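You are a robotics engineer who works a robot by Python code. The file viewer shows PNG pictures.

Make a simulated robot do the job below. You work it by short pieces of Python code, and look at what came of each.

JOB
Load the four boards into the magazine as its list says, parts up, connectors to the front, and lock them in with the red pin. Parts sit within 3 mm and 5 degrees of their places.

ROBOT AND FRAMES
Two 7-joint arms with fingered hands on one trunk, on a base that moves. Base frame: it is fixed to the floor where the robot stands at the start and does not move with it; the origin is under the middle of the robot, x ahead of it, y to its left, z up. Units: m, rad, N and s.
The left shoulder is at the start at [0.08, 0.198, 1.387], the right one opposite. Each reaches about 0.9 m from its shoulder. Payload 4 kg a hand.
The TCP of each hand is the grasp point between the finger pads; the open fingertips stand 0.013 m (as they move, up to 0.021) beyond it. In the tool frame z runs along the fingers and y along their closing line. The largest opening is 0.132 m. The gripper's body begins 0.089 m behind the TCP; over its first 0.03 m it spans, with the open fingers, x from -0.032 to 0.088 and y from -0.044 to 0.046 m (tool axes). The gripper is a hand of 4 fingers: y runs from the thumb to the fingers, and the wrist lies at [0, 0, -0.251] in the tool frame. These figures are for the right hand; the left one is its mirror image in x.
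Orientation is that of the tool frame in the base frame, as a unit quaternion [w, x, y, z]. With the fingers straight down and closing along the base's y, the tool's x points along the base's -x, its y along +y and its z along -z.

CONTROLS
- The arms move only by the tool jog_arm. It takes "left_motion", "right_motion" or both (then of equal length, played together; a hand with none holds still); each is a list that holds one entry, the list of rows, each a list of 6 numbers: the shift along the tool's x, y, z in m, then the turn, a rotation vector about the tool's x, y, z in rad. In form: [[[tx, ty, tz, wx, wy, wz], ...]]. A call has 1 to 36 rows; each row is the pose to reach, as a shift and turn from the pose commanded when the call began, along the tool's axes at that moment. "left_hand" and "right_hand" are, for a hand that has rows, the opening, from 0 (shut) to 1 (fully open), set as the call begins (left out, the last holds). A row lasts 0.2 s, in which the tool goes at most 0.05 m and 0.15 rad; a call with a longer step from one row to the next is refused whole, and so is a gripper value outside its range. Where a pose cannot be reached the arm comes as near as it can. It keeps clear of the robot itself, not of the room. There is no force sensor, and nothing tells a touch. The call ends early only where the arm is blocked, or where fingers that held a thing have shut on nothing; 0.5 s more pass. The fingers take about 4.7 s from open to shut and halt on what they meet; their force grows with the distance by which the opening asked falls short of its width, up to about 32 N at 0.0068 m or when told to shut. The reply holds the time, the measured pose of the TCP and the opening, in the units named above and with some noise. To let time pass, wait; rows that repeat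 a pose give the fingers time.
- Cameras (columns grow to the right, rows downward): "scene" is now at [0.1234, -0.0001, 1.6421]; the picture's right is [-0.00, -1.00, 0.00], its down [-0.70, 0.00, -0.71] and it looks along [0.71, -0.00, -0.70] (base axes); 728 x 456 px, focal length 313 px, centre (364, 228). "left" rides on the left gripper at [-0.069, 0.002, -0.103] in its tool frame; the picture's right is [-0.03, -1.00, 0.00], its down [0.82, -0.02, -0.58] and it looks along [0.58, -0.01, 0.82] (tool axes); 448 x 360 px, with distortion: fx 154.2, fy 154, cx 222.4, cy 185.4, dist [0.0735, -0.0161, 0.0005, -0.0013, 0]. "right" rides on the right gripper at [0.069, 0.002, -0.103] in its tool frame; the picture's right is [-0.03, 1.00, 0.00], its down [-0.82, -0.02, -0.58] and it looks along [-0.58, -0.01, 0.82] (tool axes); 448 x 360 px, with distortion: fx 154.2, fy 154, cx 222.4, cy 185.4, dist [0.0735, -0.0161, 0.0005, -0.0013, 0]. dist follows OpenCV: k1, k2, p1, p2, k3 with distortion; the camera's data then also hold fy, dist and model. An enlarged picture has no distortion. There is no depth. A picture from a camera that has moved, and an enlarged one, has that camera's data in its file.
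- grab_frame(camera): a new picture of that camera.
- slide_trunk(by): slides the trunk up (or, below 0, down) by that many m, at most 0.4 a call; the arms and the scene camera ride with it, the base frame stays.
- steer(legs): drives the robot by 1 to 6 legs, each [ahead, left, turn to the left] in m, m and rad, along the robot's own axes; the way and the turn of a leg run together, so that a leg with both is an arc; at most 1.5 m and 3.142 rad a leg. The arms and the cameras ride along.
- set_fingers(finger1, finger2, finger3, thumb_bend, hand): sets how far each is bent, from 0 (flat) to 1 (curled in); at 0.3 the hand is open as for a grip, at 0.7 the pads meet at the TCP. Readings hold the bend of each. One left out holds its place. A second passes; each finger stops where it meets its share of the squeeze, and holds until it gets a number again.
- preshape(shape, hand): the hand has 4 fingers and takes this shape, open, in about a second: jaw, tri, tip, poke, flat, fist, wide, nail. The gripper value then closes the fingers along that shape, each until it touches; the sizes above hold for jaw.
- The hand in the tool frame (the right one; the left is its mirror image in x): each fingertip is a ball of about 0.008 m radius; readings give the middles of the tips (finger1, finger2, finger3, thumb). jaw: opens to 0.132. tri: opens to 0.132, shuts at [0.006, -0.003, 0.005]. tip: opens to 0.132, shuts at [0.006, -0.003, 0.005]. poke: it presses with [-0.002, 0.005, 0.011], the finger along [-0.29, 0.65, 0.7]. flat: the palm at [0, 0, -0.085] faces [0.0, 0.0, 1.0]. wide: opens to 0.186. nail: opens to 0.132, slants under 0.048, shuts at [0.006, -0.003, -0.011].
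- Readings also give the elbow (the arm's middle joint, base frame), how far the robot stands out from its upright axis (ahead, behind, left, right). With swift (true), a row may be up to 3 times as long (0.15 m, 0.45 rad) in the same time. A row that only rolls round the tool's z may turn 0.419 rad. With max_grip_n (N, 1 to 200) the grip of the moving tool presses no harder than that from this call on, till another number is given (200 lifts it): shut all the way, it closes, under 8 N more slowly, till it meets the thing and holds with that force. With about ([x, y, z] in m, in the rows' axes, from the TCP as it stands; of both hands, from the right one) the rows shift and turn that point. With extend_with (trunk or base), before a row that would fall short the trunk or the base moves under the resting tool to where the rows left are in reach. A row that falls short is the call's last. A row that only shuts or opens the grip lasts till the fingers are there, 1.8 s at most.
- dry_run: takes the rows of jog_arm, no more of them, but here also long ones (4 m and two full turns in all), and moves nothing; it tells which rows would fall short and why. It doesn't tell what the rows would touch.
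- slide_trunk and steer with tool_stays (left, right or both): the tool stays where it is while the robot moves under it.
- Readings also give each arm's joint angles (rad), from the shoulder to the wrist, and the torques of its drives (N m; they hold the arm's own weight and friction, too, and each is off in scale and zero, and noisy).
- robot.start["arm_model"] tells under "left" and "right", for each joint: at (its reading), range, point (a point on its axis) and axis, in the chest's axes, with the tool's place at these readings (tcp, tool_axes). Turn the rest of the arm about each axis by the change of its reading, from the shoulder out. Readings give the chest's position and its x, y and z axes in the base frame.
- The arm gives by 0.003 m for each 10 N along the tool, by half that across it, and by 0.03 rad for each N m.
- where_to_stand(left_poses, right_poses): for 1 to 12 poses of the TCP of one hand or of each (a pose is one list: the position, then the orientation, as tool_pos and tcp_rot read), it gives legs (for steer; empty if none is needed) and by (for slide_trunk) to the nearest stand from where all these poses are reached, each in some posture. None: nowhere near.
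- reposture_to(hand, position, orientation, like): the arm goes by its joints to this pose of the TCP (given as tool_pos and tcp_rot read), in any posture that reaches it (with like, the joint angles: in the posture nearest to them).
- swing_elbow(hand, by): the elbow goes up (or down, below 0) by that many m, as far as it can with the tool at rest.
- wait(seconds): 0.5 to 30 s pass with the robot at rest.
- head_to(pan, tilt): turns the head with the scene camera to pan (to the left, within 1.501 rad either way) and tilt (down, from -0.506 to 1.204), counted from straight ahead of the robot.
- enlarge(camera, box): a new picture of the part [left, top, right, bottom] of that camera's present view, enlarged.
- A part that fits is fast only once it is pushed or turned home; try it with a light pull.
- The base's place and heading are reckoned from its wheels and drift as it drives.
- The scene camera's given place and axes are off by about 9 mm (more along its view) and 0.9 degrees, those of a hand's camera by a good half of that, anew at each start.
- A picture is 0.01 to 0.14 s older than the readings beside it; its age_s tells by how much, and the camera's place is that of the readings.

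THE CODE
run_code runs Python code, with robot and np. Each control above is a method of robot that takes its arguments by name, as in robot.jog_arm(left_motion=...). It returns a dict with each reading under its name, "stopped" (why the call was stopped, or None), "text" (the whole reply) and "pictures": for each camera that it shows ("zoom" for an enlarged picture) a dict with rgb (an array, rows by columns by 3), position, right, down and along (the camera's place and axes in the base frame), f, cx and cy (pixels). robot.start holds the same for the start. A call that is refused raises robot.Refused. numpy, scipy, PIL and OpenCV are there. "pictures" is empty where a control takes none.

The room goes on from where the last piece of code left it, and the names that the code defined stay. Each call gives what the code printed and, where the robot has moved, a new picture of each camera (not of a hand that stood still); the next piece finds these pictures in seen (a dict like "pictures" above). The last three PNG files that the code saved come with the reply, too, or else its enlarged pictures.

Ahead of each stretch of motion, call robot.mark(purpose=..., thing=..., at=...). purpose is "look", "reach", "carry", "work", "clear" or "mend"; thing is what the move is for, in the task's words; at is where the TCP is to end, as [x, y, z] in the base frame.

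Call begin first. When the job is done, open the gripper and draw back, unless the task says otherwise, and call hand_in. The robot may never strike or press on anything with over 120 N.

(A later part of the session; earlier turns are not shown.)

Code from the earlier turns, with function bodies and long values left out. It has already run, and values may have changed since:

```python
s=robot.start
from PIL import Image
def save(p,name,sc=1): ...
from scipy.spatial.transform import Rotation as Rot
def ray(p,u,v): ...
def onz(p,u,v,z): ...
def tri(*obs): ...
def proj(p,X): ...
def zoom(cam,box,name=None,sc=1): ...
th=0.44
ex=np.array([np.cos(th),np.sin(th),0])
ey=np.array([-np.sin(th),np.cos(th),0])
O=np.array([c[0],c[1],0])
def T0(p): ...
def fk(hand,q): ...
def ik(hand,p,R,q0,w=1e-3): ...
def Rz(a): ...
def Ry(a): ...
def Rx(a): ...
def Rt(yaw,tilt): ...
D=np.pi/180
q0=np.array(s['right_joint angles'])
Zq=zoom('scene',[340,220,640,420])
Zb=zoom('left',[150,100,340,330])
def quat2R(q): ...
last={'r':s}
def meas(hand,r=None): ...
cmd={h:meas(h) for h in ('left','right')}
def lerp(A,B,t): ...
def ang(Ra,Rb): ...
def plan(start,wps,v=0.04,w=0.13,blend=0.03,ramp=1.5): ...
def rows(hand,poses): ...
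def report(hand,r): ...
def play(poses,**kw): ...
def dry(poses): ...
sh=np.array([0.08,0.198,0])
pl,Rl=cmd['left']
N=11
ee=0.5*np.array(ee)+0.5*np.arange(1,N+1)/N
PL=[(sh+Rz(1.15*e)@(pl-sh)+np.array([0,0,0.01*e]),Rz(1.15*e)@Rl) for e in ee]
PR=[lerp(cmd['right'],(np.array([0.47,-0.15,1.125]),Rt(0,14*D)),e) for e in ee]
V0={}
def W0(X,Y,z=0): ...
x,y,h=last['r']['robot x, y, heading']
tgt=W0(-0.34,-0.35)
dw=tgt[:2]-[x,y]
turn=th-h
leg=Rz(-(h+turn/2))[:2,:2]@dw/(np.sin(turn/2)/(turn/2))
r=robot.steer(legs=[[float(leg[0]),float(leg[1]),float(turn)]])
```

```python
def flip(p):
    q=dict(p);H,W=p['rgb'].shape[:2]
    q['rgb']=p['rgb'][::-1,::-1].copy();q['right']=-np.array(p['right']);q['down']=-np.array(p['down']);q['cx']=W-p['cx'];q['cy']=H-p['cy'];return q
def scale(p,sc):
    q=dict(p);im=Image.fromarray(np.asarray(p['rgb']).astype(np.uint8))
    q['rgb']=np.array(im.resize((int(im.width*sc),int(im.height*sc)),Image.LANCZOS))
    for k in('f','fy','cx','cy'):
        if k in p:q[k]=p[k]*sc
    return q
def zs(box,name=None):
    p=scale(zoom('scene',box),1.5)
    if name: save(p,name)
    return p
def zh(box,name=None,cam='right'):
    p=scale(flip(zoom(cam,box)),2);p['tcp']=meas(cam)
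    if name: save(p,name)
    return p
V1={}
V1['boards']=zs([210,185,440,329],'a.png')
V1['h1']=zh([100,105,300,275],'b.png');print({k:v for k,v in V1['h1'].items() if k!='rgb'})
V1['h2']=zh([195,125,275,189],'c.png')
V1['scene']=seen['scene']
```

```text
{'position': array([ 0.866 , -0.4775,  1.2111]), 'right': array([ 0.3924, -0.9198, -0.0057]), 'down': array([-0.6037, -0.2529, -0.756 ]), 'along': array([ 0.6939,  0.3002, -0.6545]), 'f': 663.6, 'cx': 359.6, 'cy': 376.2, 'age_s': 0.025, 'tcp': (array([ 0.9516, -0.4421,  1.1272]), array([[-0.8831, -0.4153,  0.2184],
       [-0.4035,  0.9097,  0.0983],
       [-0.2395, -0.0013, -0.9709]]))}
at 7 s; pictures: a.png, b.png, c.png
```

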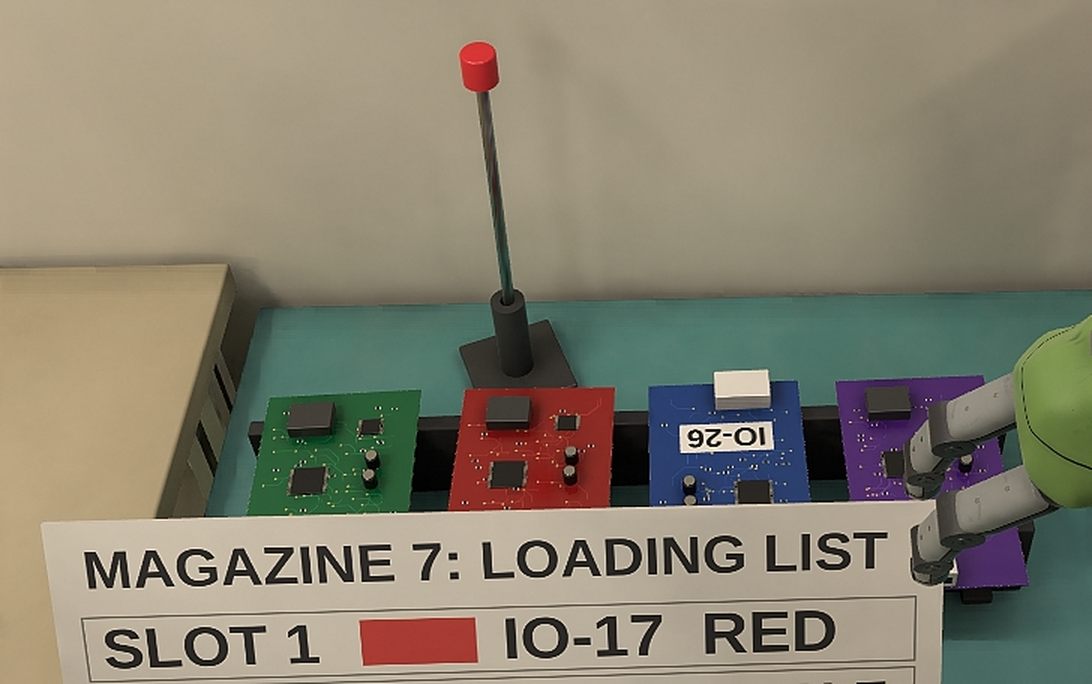

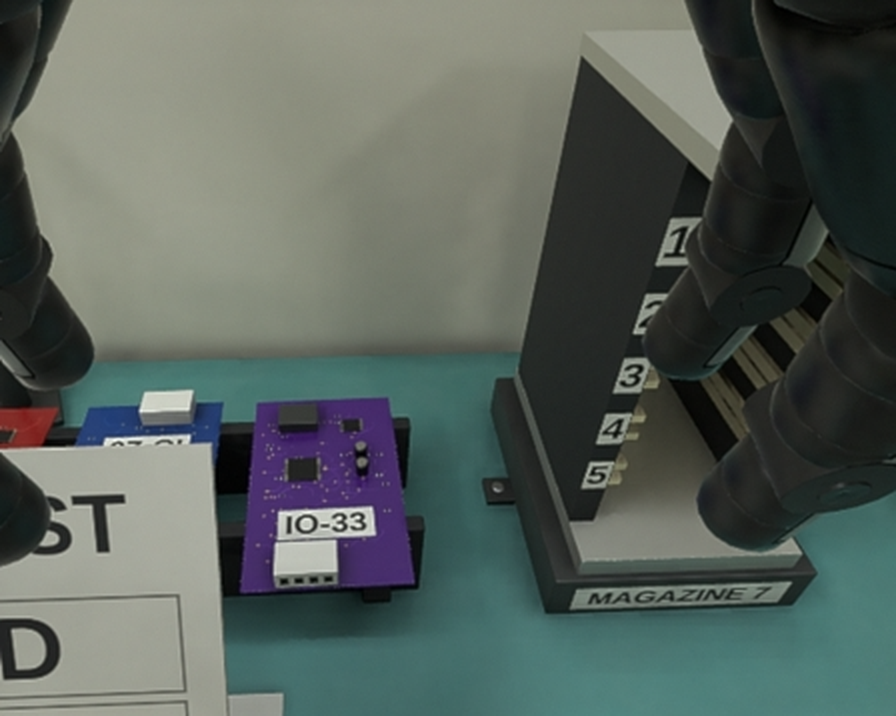

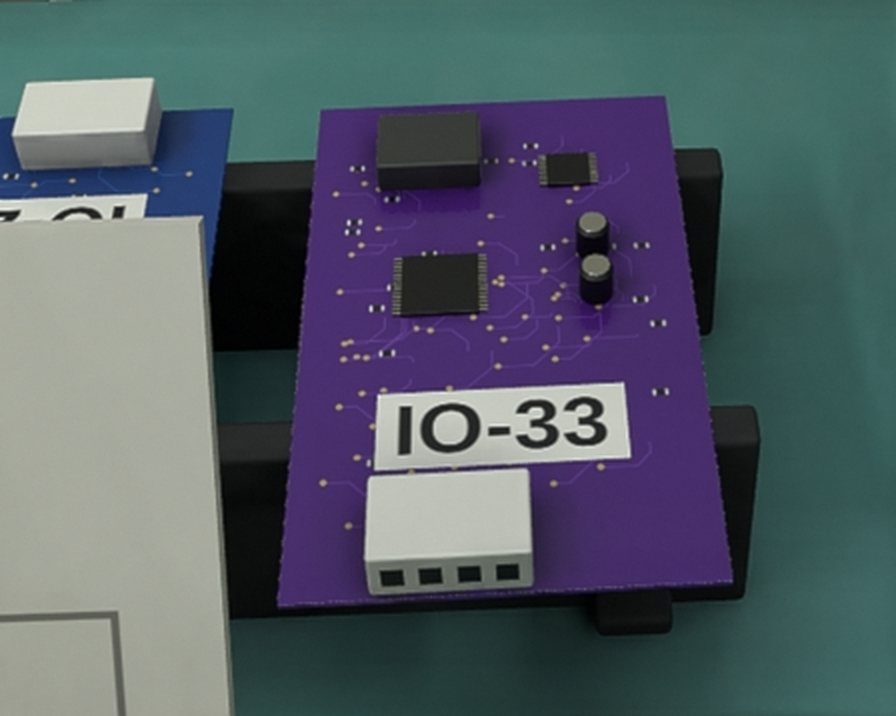

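```python
B1=V1['boards']
for n,obs in dict(
 cardTL=[(V0['pinbot'],306,168),(B1,41,522)],
 cardTR=[(V0['boards'],576,63),(V1['h2'],202,217)],
 gBL=[(V0['pinbot'],178,186),(B1,269,397)],
 gBR=[(V0['pinbot'],318,136),(B1,421,390)],
 rBR=[(V0['pinbot'],494,81),(B1,615,388)],
 bBL=[(V0['pinbot'],521,71),(B1,649,386)],
 bBR=[(V0['boards'],226,149),(B1,798,380),(V1['h2'],234,109)],
 pBL=[(V0['boards'],257,140),(B1,835,381),(V1['h2'],321,110)],
 pBR=[(V0['boards'],374,101),(B1,983,376),(V1['h2'],665,96)],
 pin=[(V0['pintop'],347,73),(B1,478,53)],
 tabBL=[(V0['pinbot'],40,157),(B1,260,309)]).items():
    x,e=tri(*obs);print(n,T0(x),np.round(e,4))
for z in (0.83,0.84):
  for n,uv in dict(BL=(321,110),BR=(665,96),FR=(733,582),FL=(278,606),railF_back=(752,407),railF_front=(760,438),railB_back=(718,149),railB_front=(722,170)).items(): print(n,T0(onz(V1['h2'],*uv,z)))
print(T0(onz(V1['scene'],219,423,0.772)),T0(onz(V1['scene'],606,414,0.772)))
print(T0(np.r_[last['r']['robot x, y, heading'][:2],0]))
V1['fing']=zs([385,245,465,315],'a.png')
V1['hf']=zh([0,110,224,340],'b.png')
V1['lf']=zs([40,355,161,431],'c.png')
```

```text
cardTL [ 0.1771 -0.022   1.0574] [0.002 0.002]
cardTR [ 0.1913 -0.4458  1.0511] [0.003 0.003]
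gBL [ 0.4057 -0.0373  0.8581] [0.0015 0.0015]
gBR [ 0.4116 -0.1376  0.858 ] [0.0022 0.0022]
rBR [ 0.4117 -0.2677  0.8586] [0.0026 0.0026]
bBL [ 0.4147 -0.2904  0.8572] [0.0029 0.0029]
bBR [ 0.4223 -0.3938  0.8528] [0.0035 0.0032 0.0018]
pBL [ 0.4223 -0.4195  0.8518] [0.0041 0.0036 0.0023]
pBR [ 0.4278 -0.523   0.8491] [0.0048 0.0045 0.0038]
pin [ 0.4896 -0.1938  1.0839] [0.0024 0.0024]
tabBL [0.5443 0.0129 0.7919] [0.0024 0.0024]
BL [ 0.4441 -0.4175  0.83  ]
BR [ 0.446  -0.5282  0.83  ]
FR [ 0.2693 -0.5326  0.83  ]
FL [ 0.2672 -0.4211  0.83  ]
railF_back [ 0.3218 -0.543   0.83  ]
railF_front [ 0.3117 -0.544   0.83  ]
railB_back [ 0.421 -0.543  0.83 ]
railB_front [ 0.4117 -0.5434  0.83  ]
BL [ 0.4334 -0.4194  0.84  ]
BR [ 0.4352 -0.5272  0.84  ]
FR [ 0.2631 -0.5315  0.84  ]
FL [ 0.2611 -0.423   0.84  ]
railF_back [ 0.3143 -0.5416  0.84  ]
railF_front [ 0.3044 -0.5426  0.84  ]
railB_back [ 0.4108 -0.5416  0.84  ]
railB_front [ 0.4018 -0.542   0.84  ]
[-0.0019  0.0118  0.772 ] [ 0.0056 -0.9431  0.772 ]
[-0.3397 -0.3349  0.    ]
at 7 s; pictures: a.png, b.png, c.png
```

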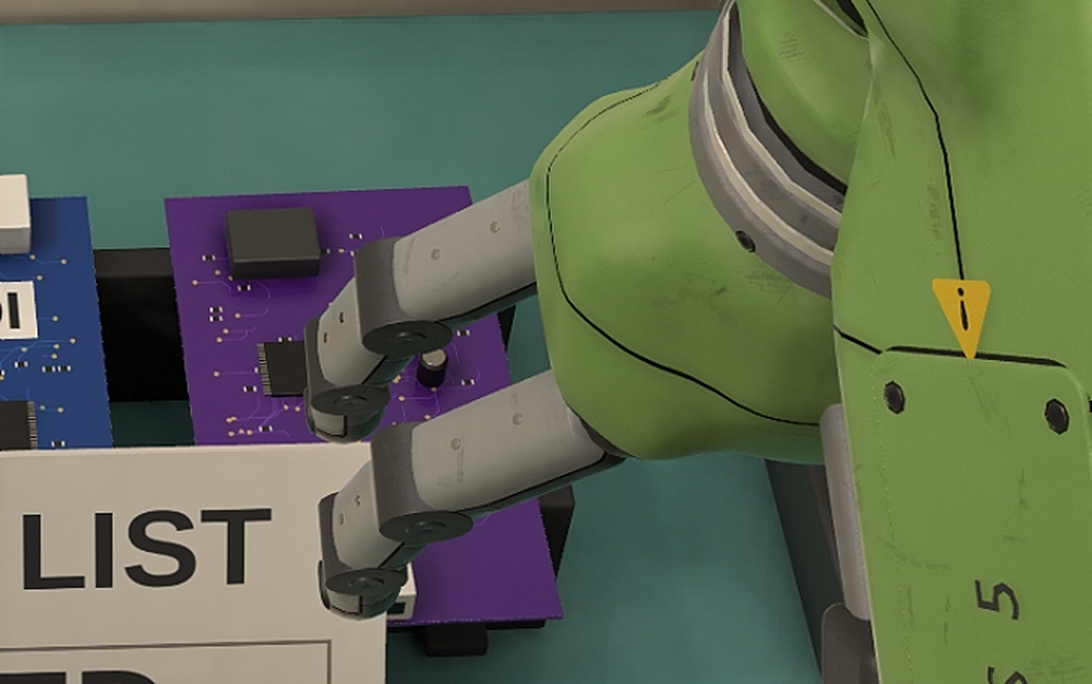

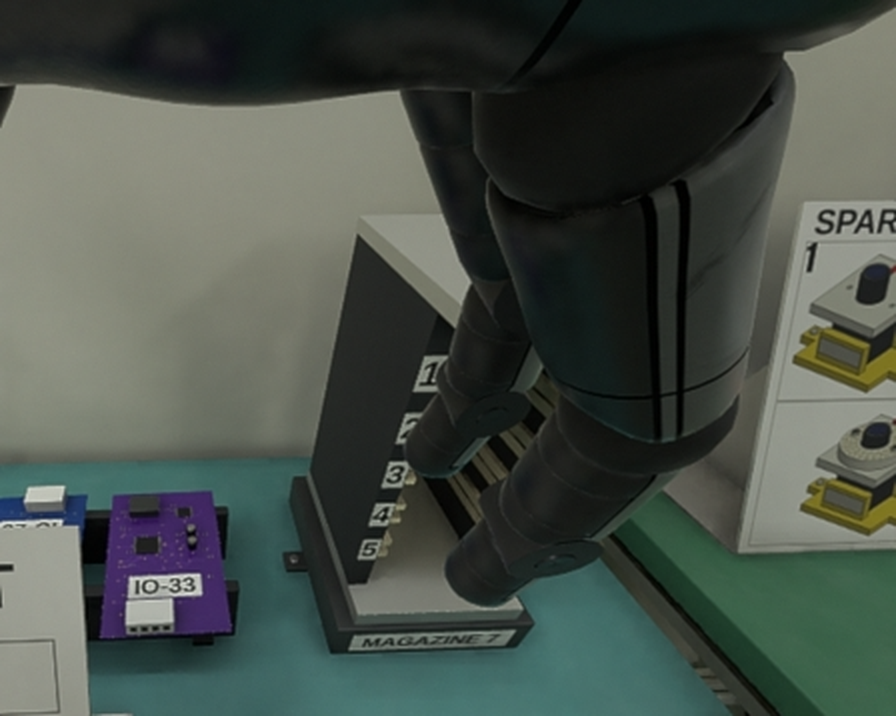

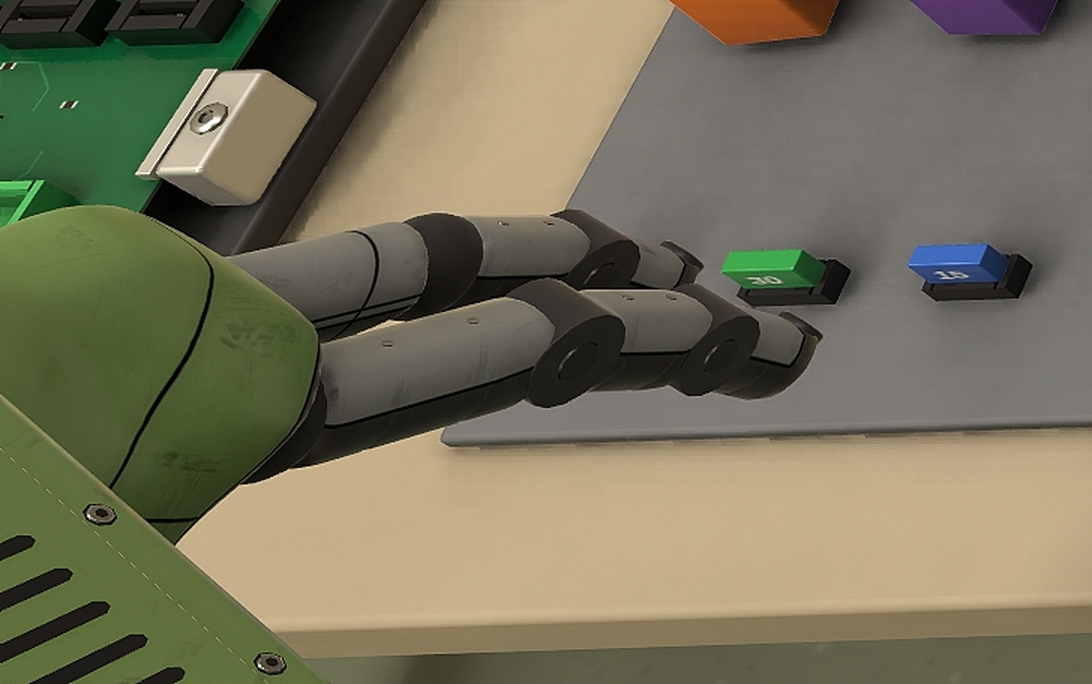

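```python
def totool(p,X): return p['tcp'][1].T@(X-p['tcp'][0])
def ontool(p,u,v,axis,val):
    o,d=ray(p,u,v);o=totool(p,o);d=p['tcp'][1].T@d
    return o+d*(val-o[axis])/d[axis]
print('distal joint',ontool(V1['hf'],552,558,0,0.027),ontool(V1['hf'],490,415,0,-0.009),'tips',ontool(V1['hf'],485,570,0,0.018),ontool(V1['hf'],435,447,0,-0.018))
V1['g']=zs([245,255,366,331]);V1['p']=zs([330,250,451,326]);V1['pin']=zs([260,190,381,266]);V1['magtop']=zs([470,185,591,261])
V1['hm']=zh([105,120,205,200])
robot.mark(purpose='reach',thing='red board',at=[float(x) for x in W0(0.27,-0.485,1.165)])
r=robot.slide_trunk(by=0.035);last['r']=r
r=robot.steer(legs=[[0.14,0.0,0.02]]);last['r']=r;print(r['text'])
print(T0(np.r_[last['r']['robot x, y, heading'][:2],0]))
save(V1['hm'],'a.png')
```

```text
distal joint [ 0.027  -0.0709 -0.0114] [-0.009  -0.0703 -0.0144] tips [ 0.018  -0.073   0.0142] [-0.018  -0.0693  0.0092]
t: 10.6
left_tool_pos: [0.622, 0.1316, 1.0443]
left_tcp_rot: [0.0, 0.716, -0.698, 0.003]
left_finger_gap: 0.132
left_shape: jaw
left_bend: [0.3, 0.3, 0.3, 0.3]
left_fingertips: [[-0.0171, 0.0738, 0.0053], [0.0173, 0.074, 0.005], [0.0186, -0.0737, 0.0046], [-0.0184, -0.0744, 0.0051]]
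left_joint angles: [1.019, -0.522, 1.396, 1.141, 1.986, 2.714, -2.597]
left_joint torques: [-0.11, 9.57, 11.17, 8.64, 0.05, 0.1, -0.06]
left_elbow: [0.5869, -0.1555, 1.199]
right_tool_pos: [1.0816, -0.3716, 1.1619]
right_tcp_rot: [0.117, -0.219, 0.968, 0.027]
right_finger_gap: 0.1139
right_shape: jaw
right_bend: [0.35, 0.35, 0.35, 0.36]
right_fingertips: [[0.0181, 0.0649, 0.0048], [-0.0173, 0.0651, 0.0049], [-0.0179, -0.065, 0.0052], [0.0181, -0.065, 0.0046]]
right_joint angles: [-0.14, -0.536, 1.602, 1.234, 1.815, 2.855, 0.398]
right_joint torques: [0.16, 7.53, 12.72, 5.94, -0.13, 0.11, 0.13]
right_elbow: [0.8142, -0.542, 1.2302]
trunk travel left (down, up): [-0.834, 0.006]
robot x, y, heading: [0.5955, -0.4351, 0.441]
stands out: [0.499, 0.275, 0.595, 0.275]
chest position: [0.594, -0.4365, 1.4232]
chest axes: [[0.9027, 0.4303, -0.0025], [-0.4303, 0.9027, -0.0008], [0.0019, 0.0018, 1.0]]
head pan, tilt: [0.0, 0.777]
[-0.1923 -0.3371  0.    ]
at 11 s; pictures: scene, right, left, a.png
```

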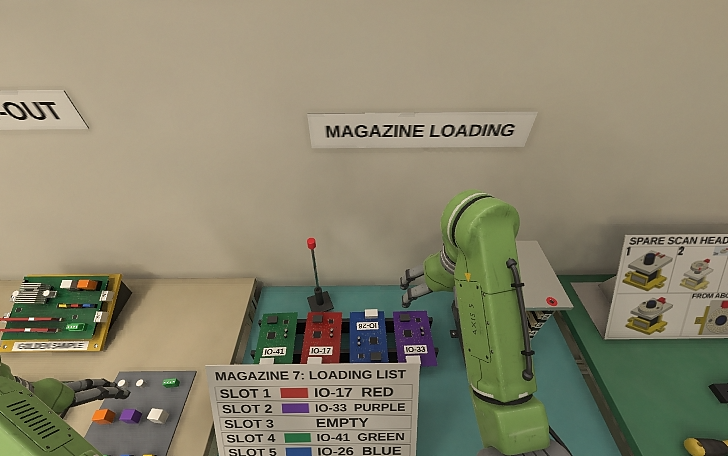

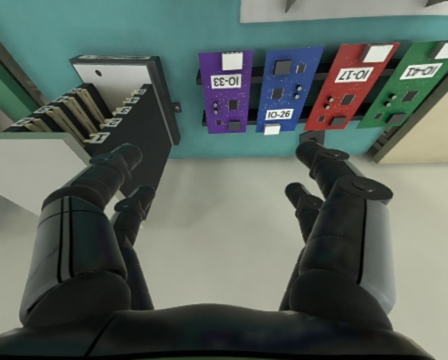

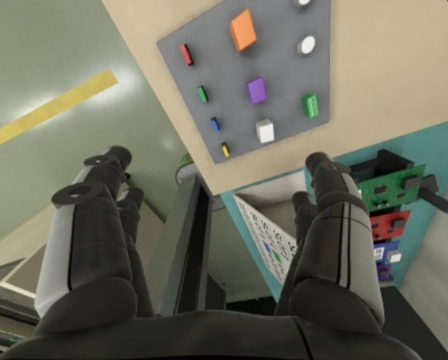

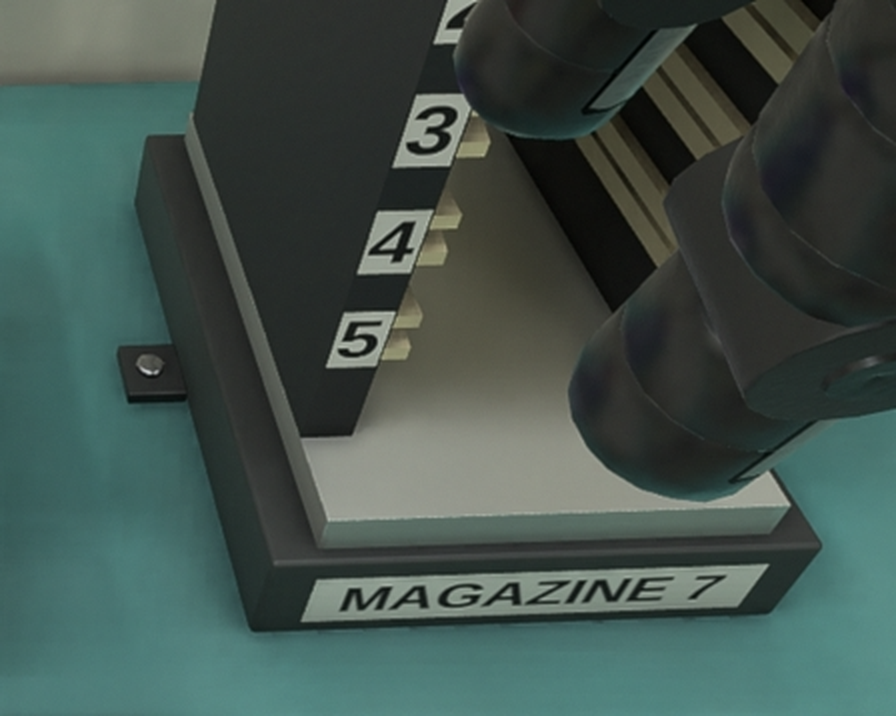

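```python
V2={};R2=last['r']
V2['gr']=zs([240,300,361,376],'a.png');V2['bp']=zs([330,298,451,374],'b.png');V2['card']=zs([195,290,445,446],'c.png')
V2['pin']=zs([255,232,381,316]);V2['magtop']=zs([480,235,640,345]);V2['fing']=zs([380,245,480,315])
V2['hp']=zh([180,40,330,160]);V2['hr']=zh([298,30,448,150]);V2['hm']=zh([0,40,190,192]);V2['hm2']=zh([50,45,180,150]);V2['hm3']=zh([10,70,110,150])
V2['hfL']=zh([265,125,375,213]);V2['hfR']=zh([70,130,180,218]);V2['hall']=zh([0,0,448,360])
V2['l']=zh([210,140,448,331],cam='left')
```

```text
at 11 s; pictures: a.png, b.png, c.png
```

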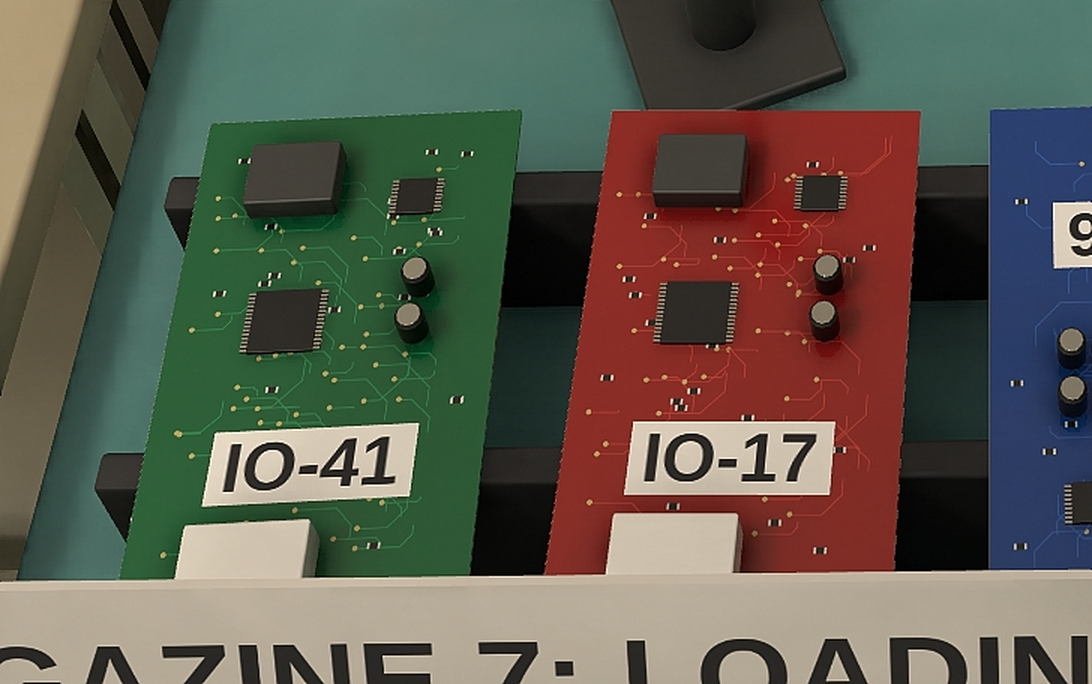

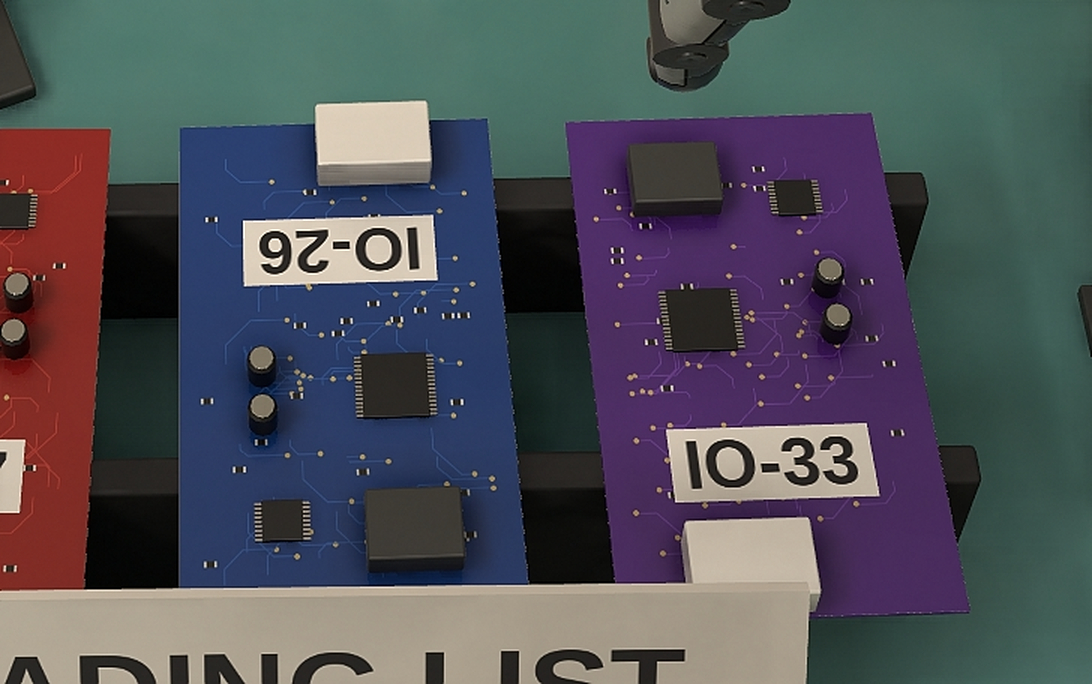

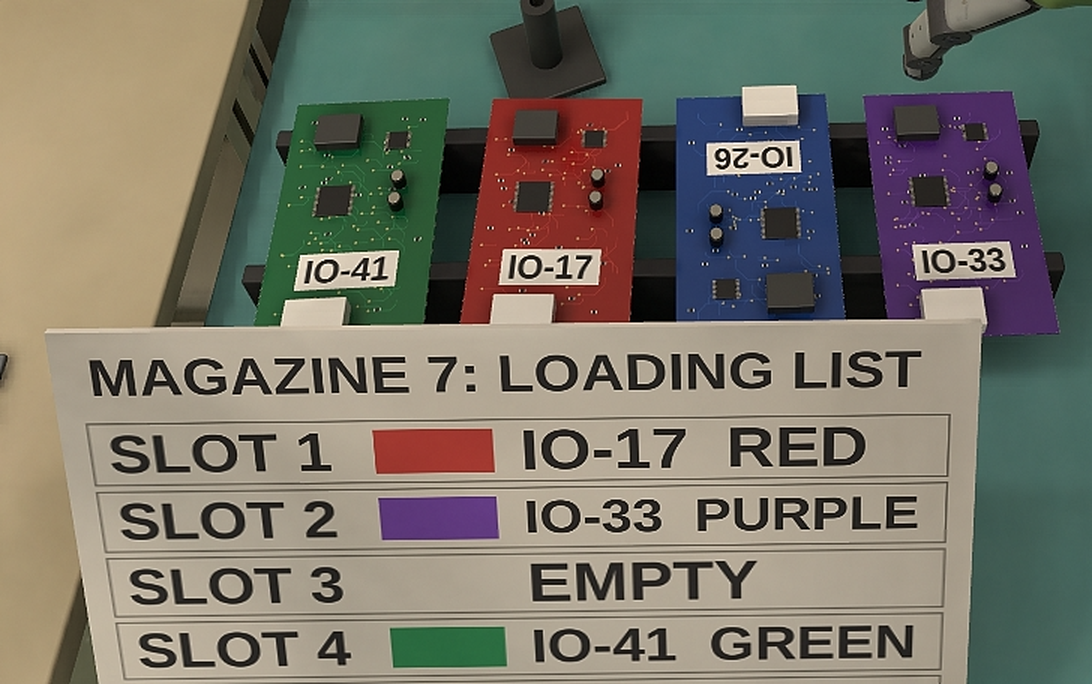

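```python
save(V2['hp'],'d.png');save(V2['hr'],'e.png');save(V2['hm'],'f.png')
```

```text
at 11 s; pictures: d.png, e.png, f.png
```

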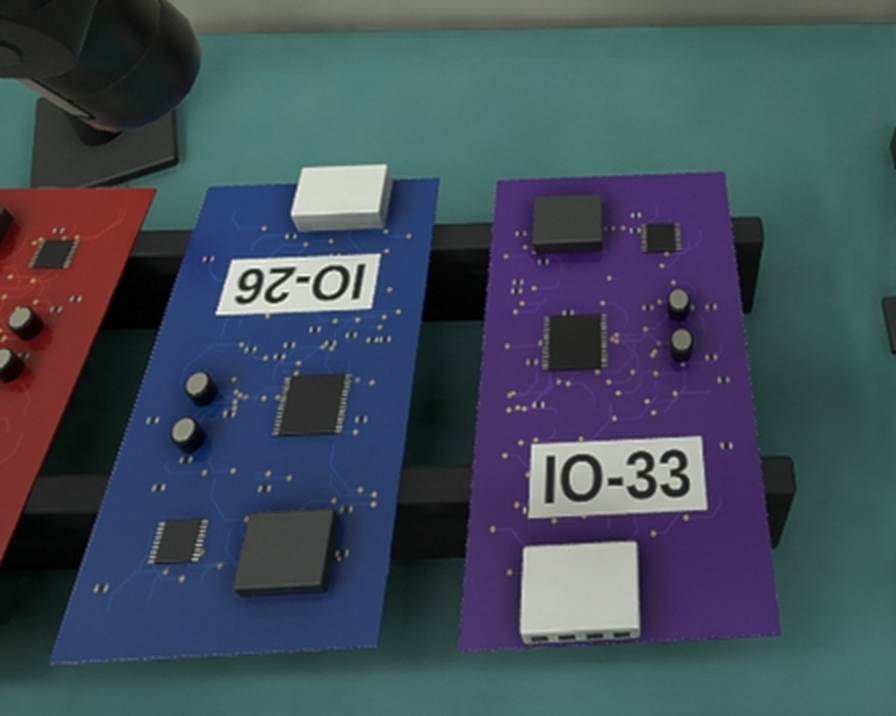

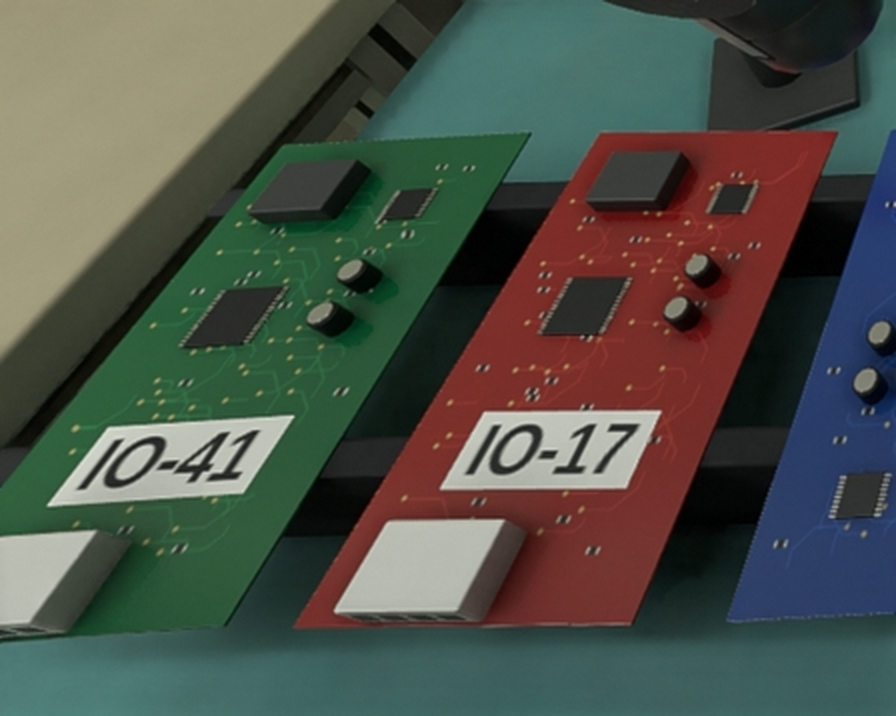

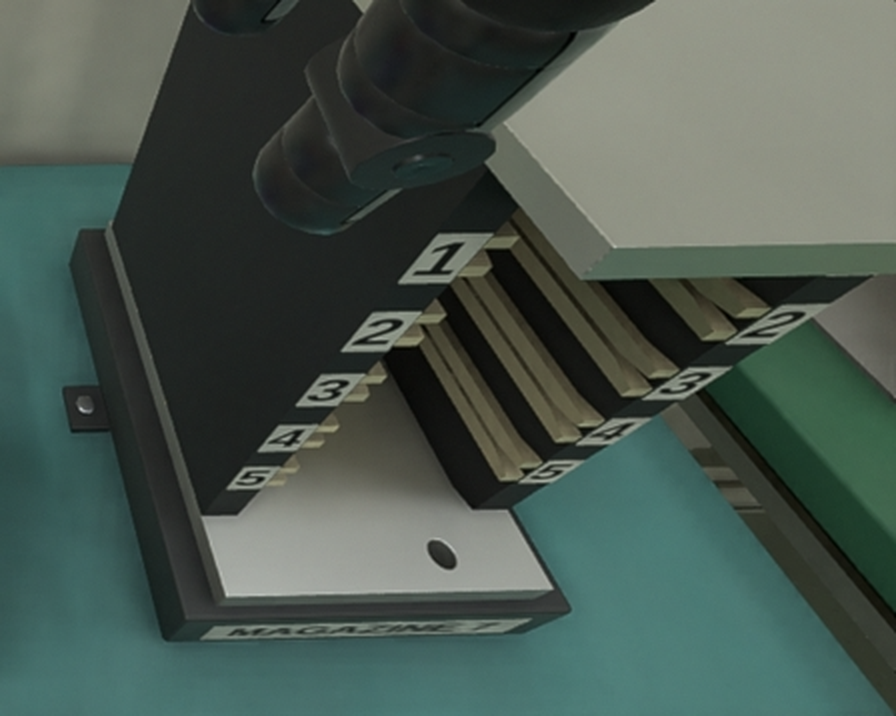

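```python
save(V2['hm2'],'g.png');save(V2['hm3'],'h.png');save(V2['magtop'],'i.png')
```

```text
at 11 s; pictures: g.png, h.png, i.png
```

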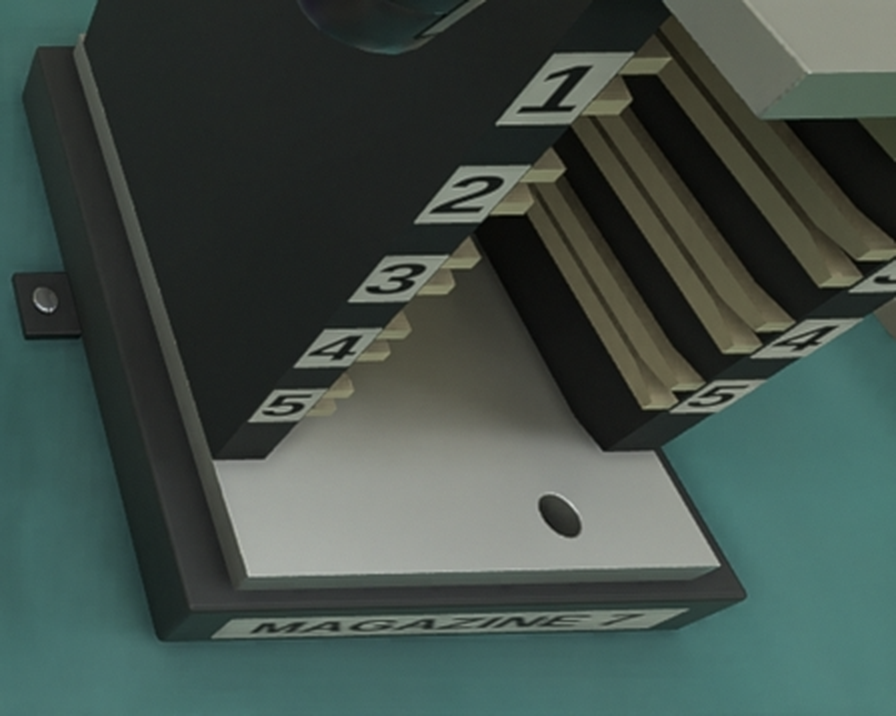

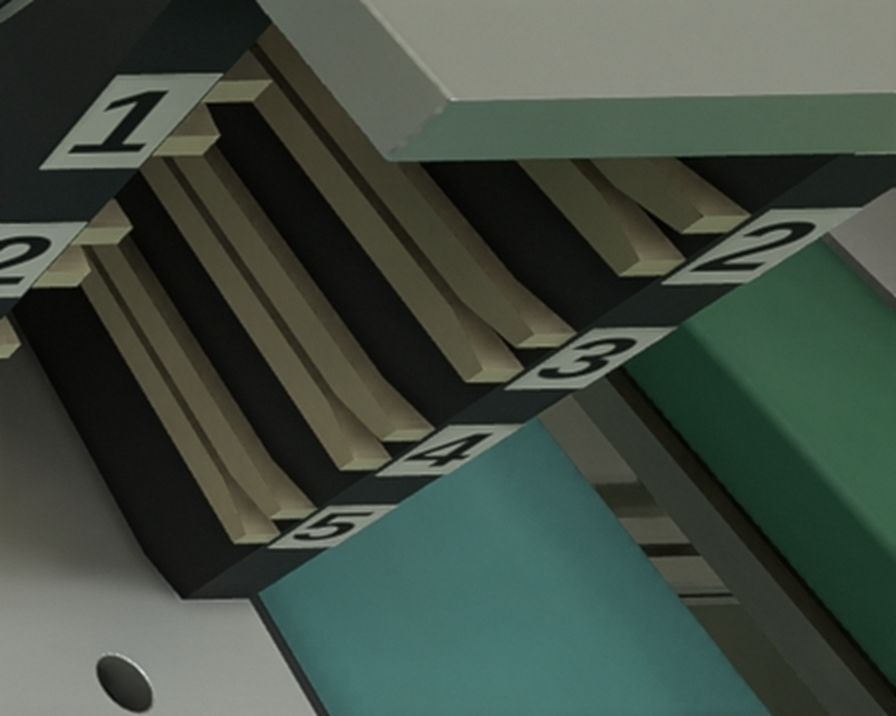

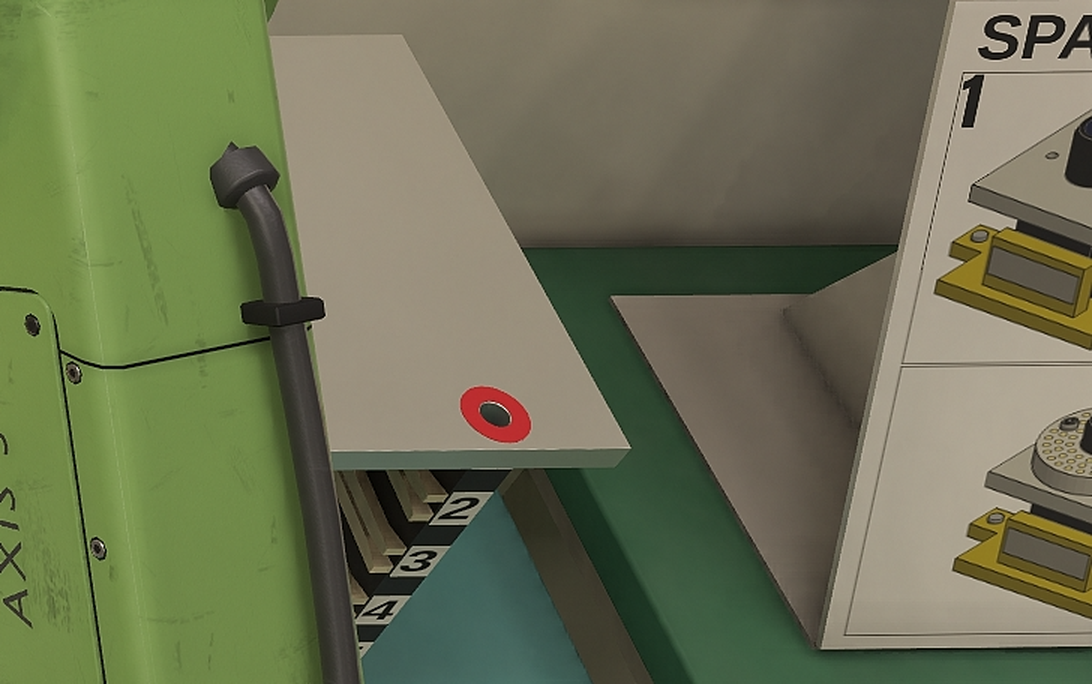

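```python
save(V2['hfL'],'j.png');save(V2['hfR'],'k.png');save(V2['l'],'l.png')
```

```text
at 11 s; pictures: j.png, k.png, l.png
```

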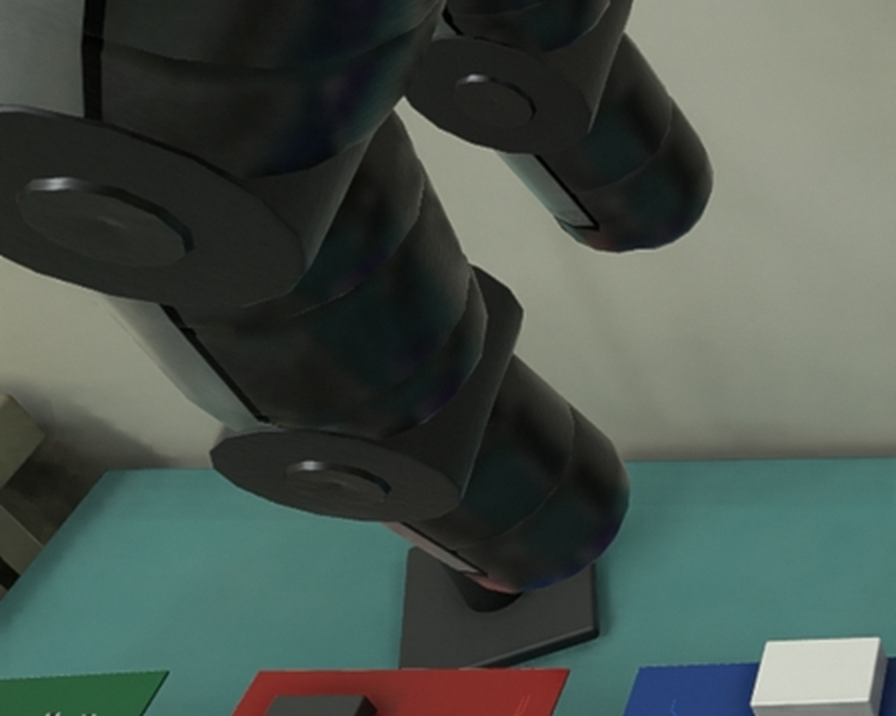

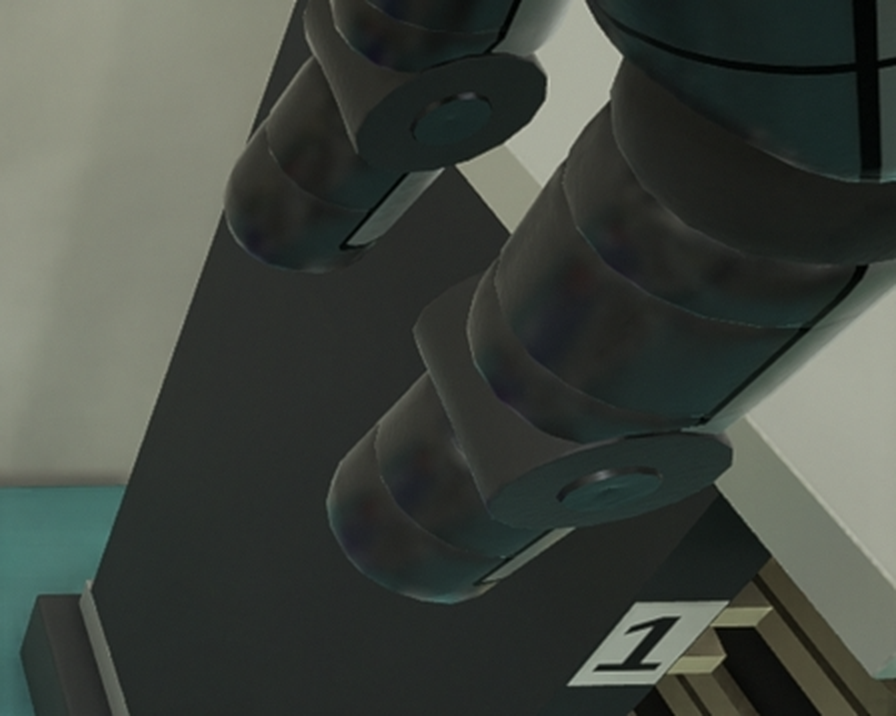

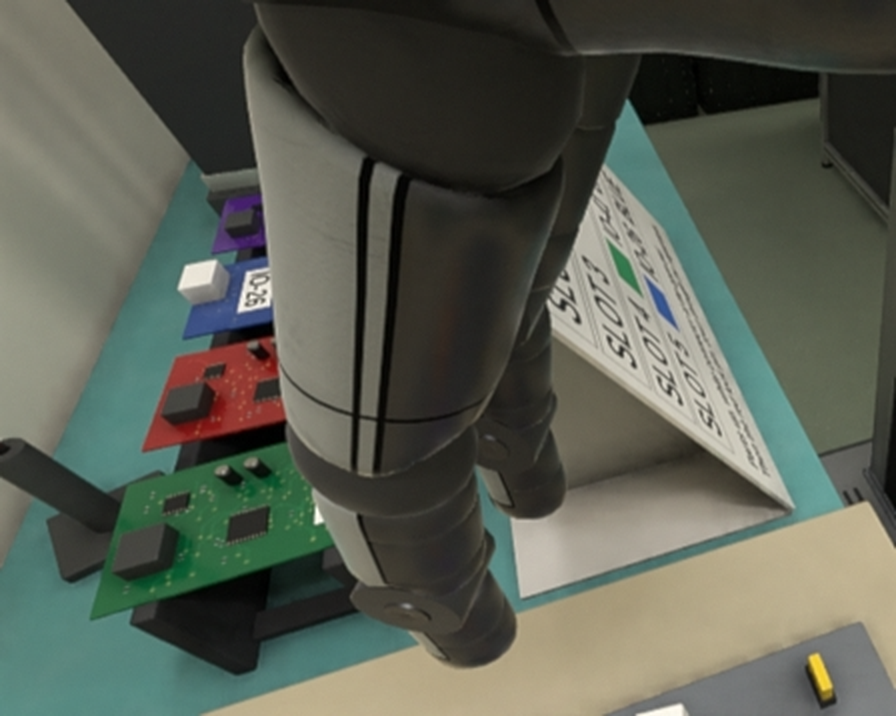

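```python
V0['mt']=scale(V0['magtop'],1.5);V0['mb']=scale(V0['magbot'],1.5);save(V0['mt'],'m.png');save(V0['mb'],'n.png');save(V1['magtop'],'o.png')
```

```text
at 11 s; pictures: m.png, n.png, o.png
```

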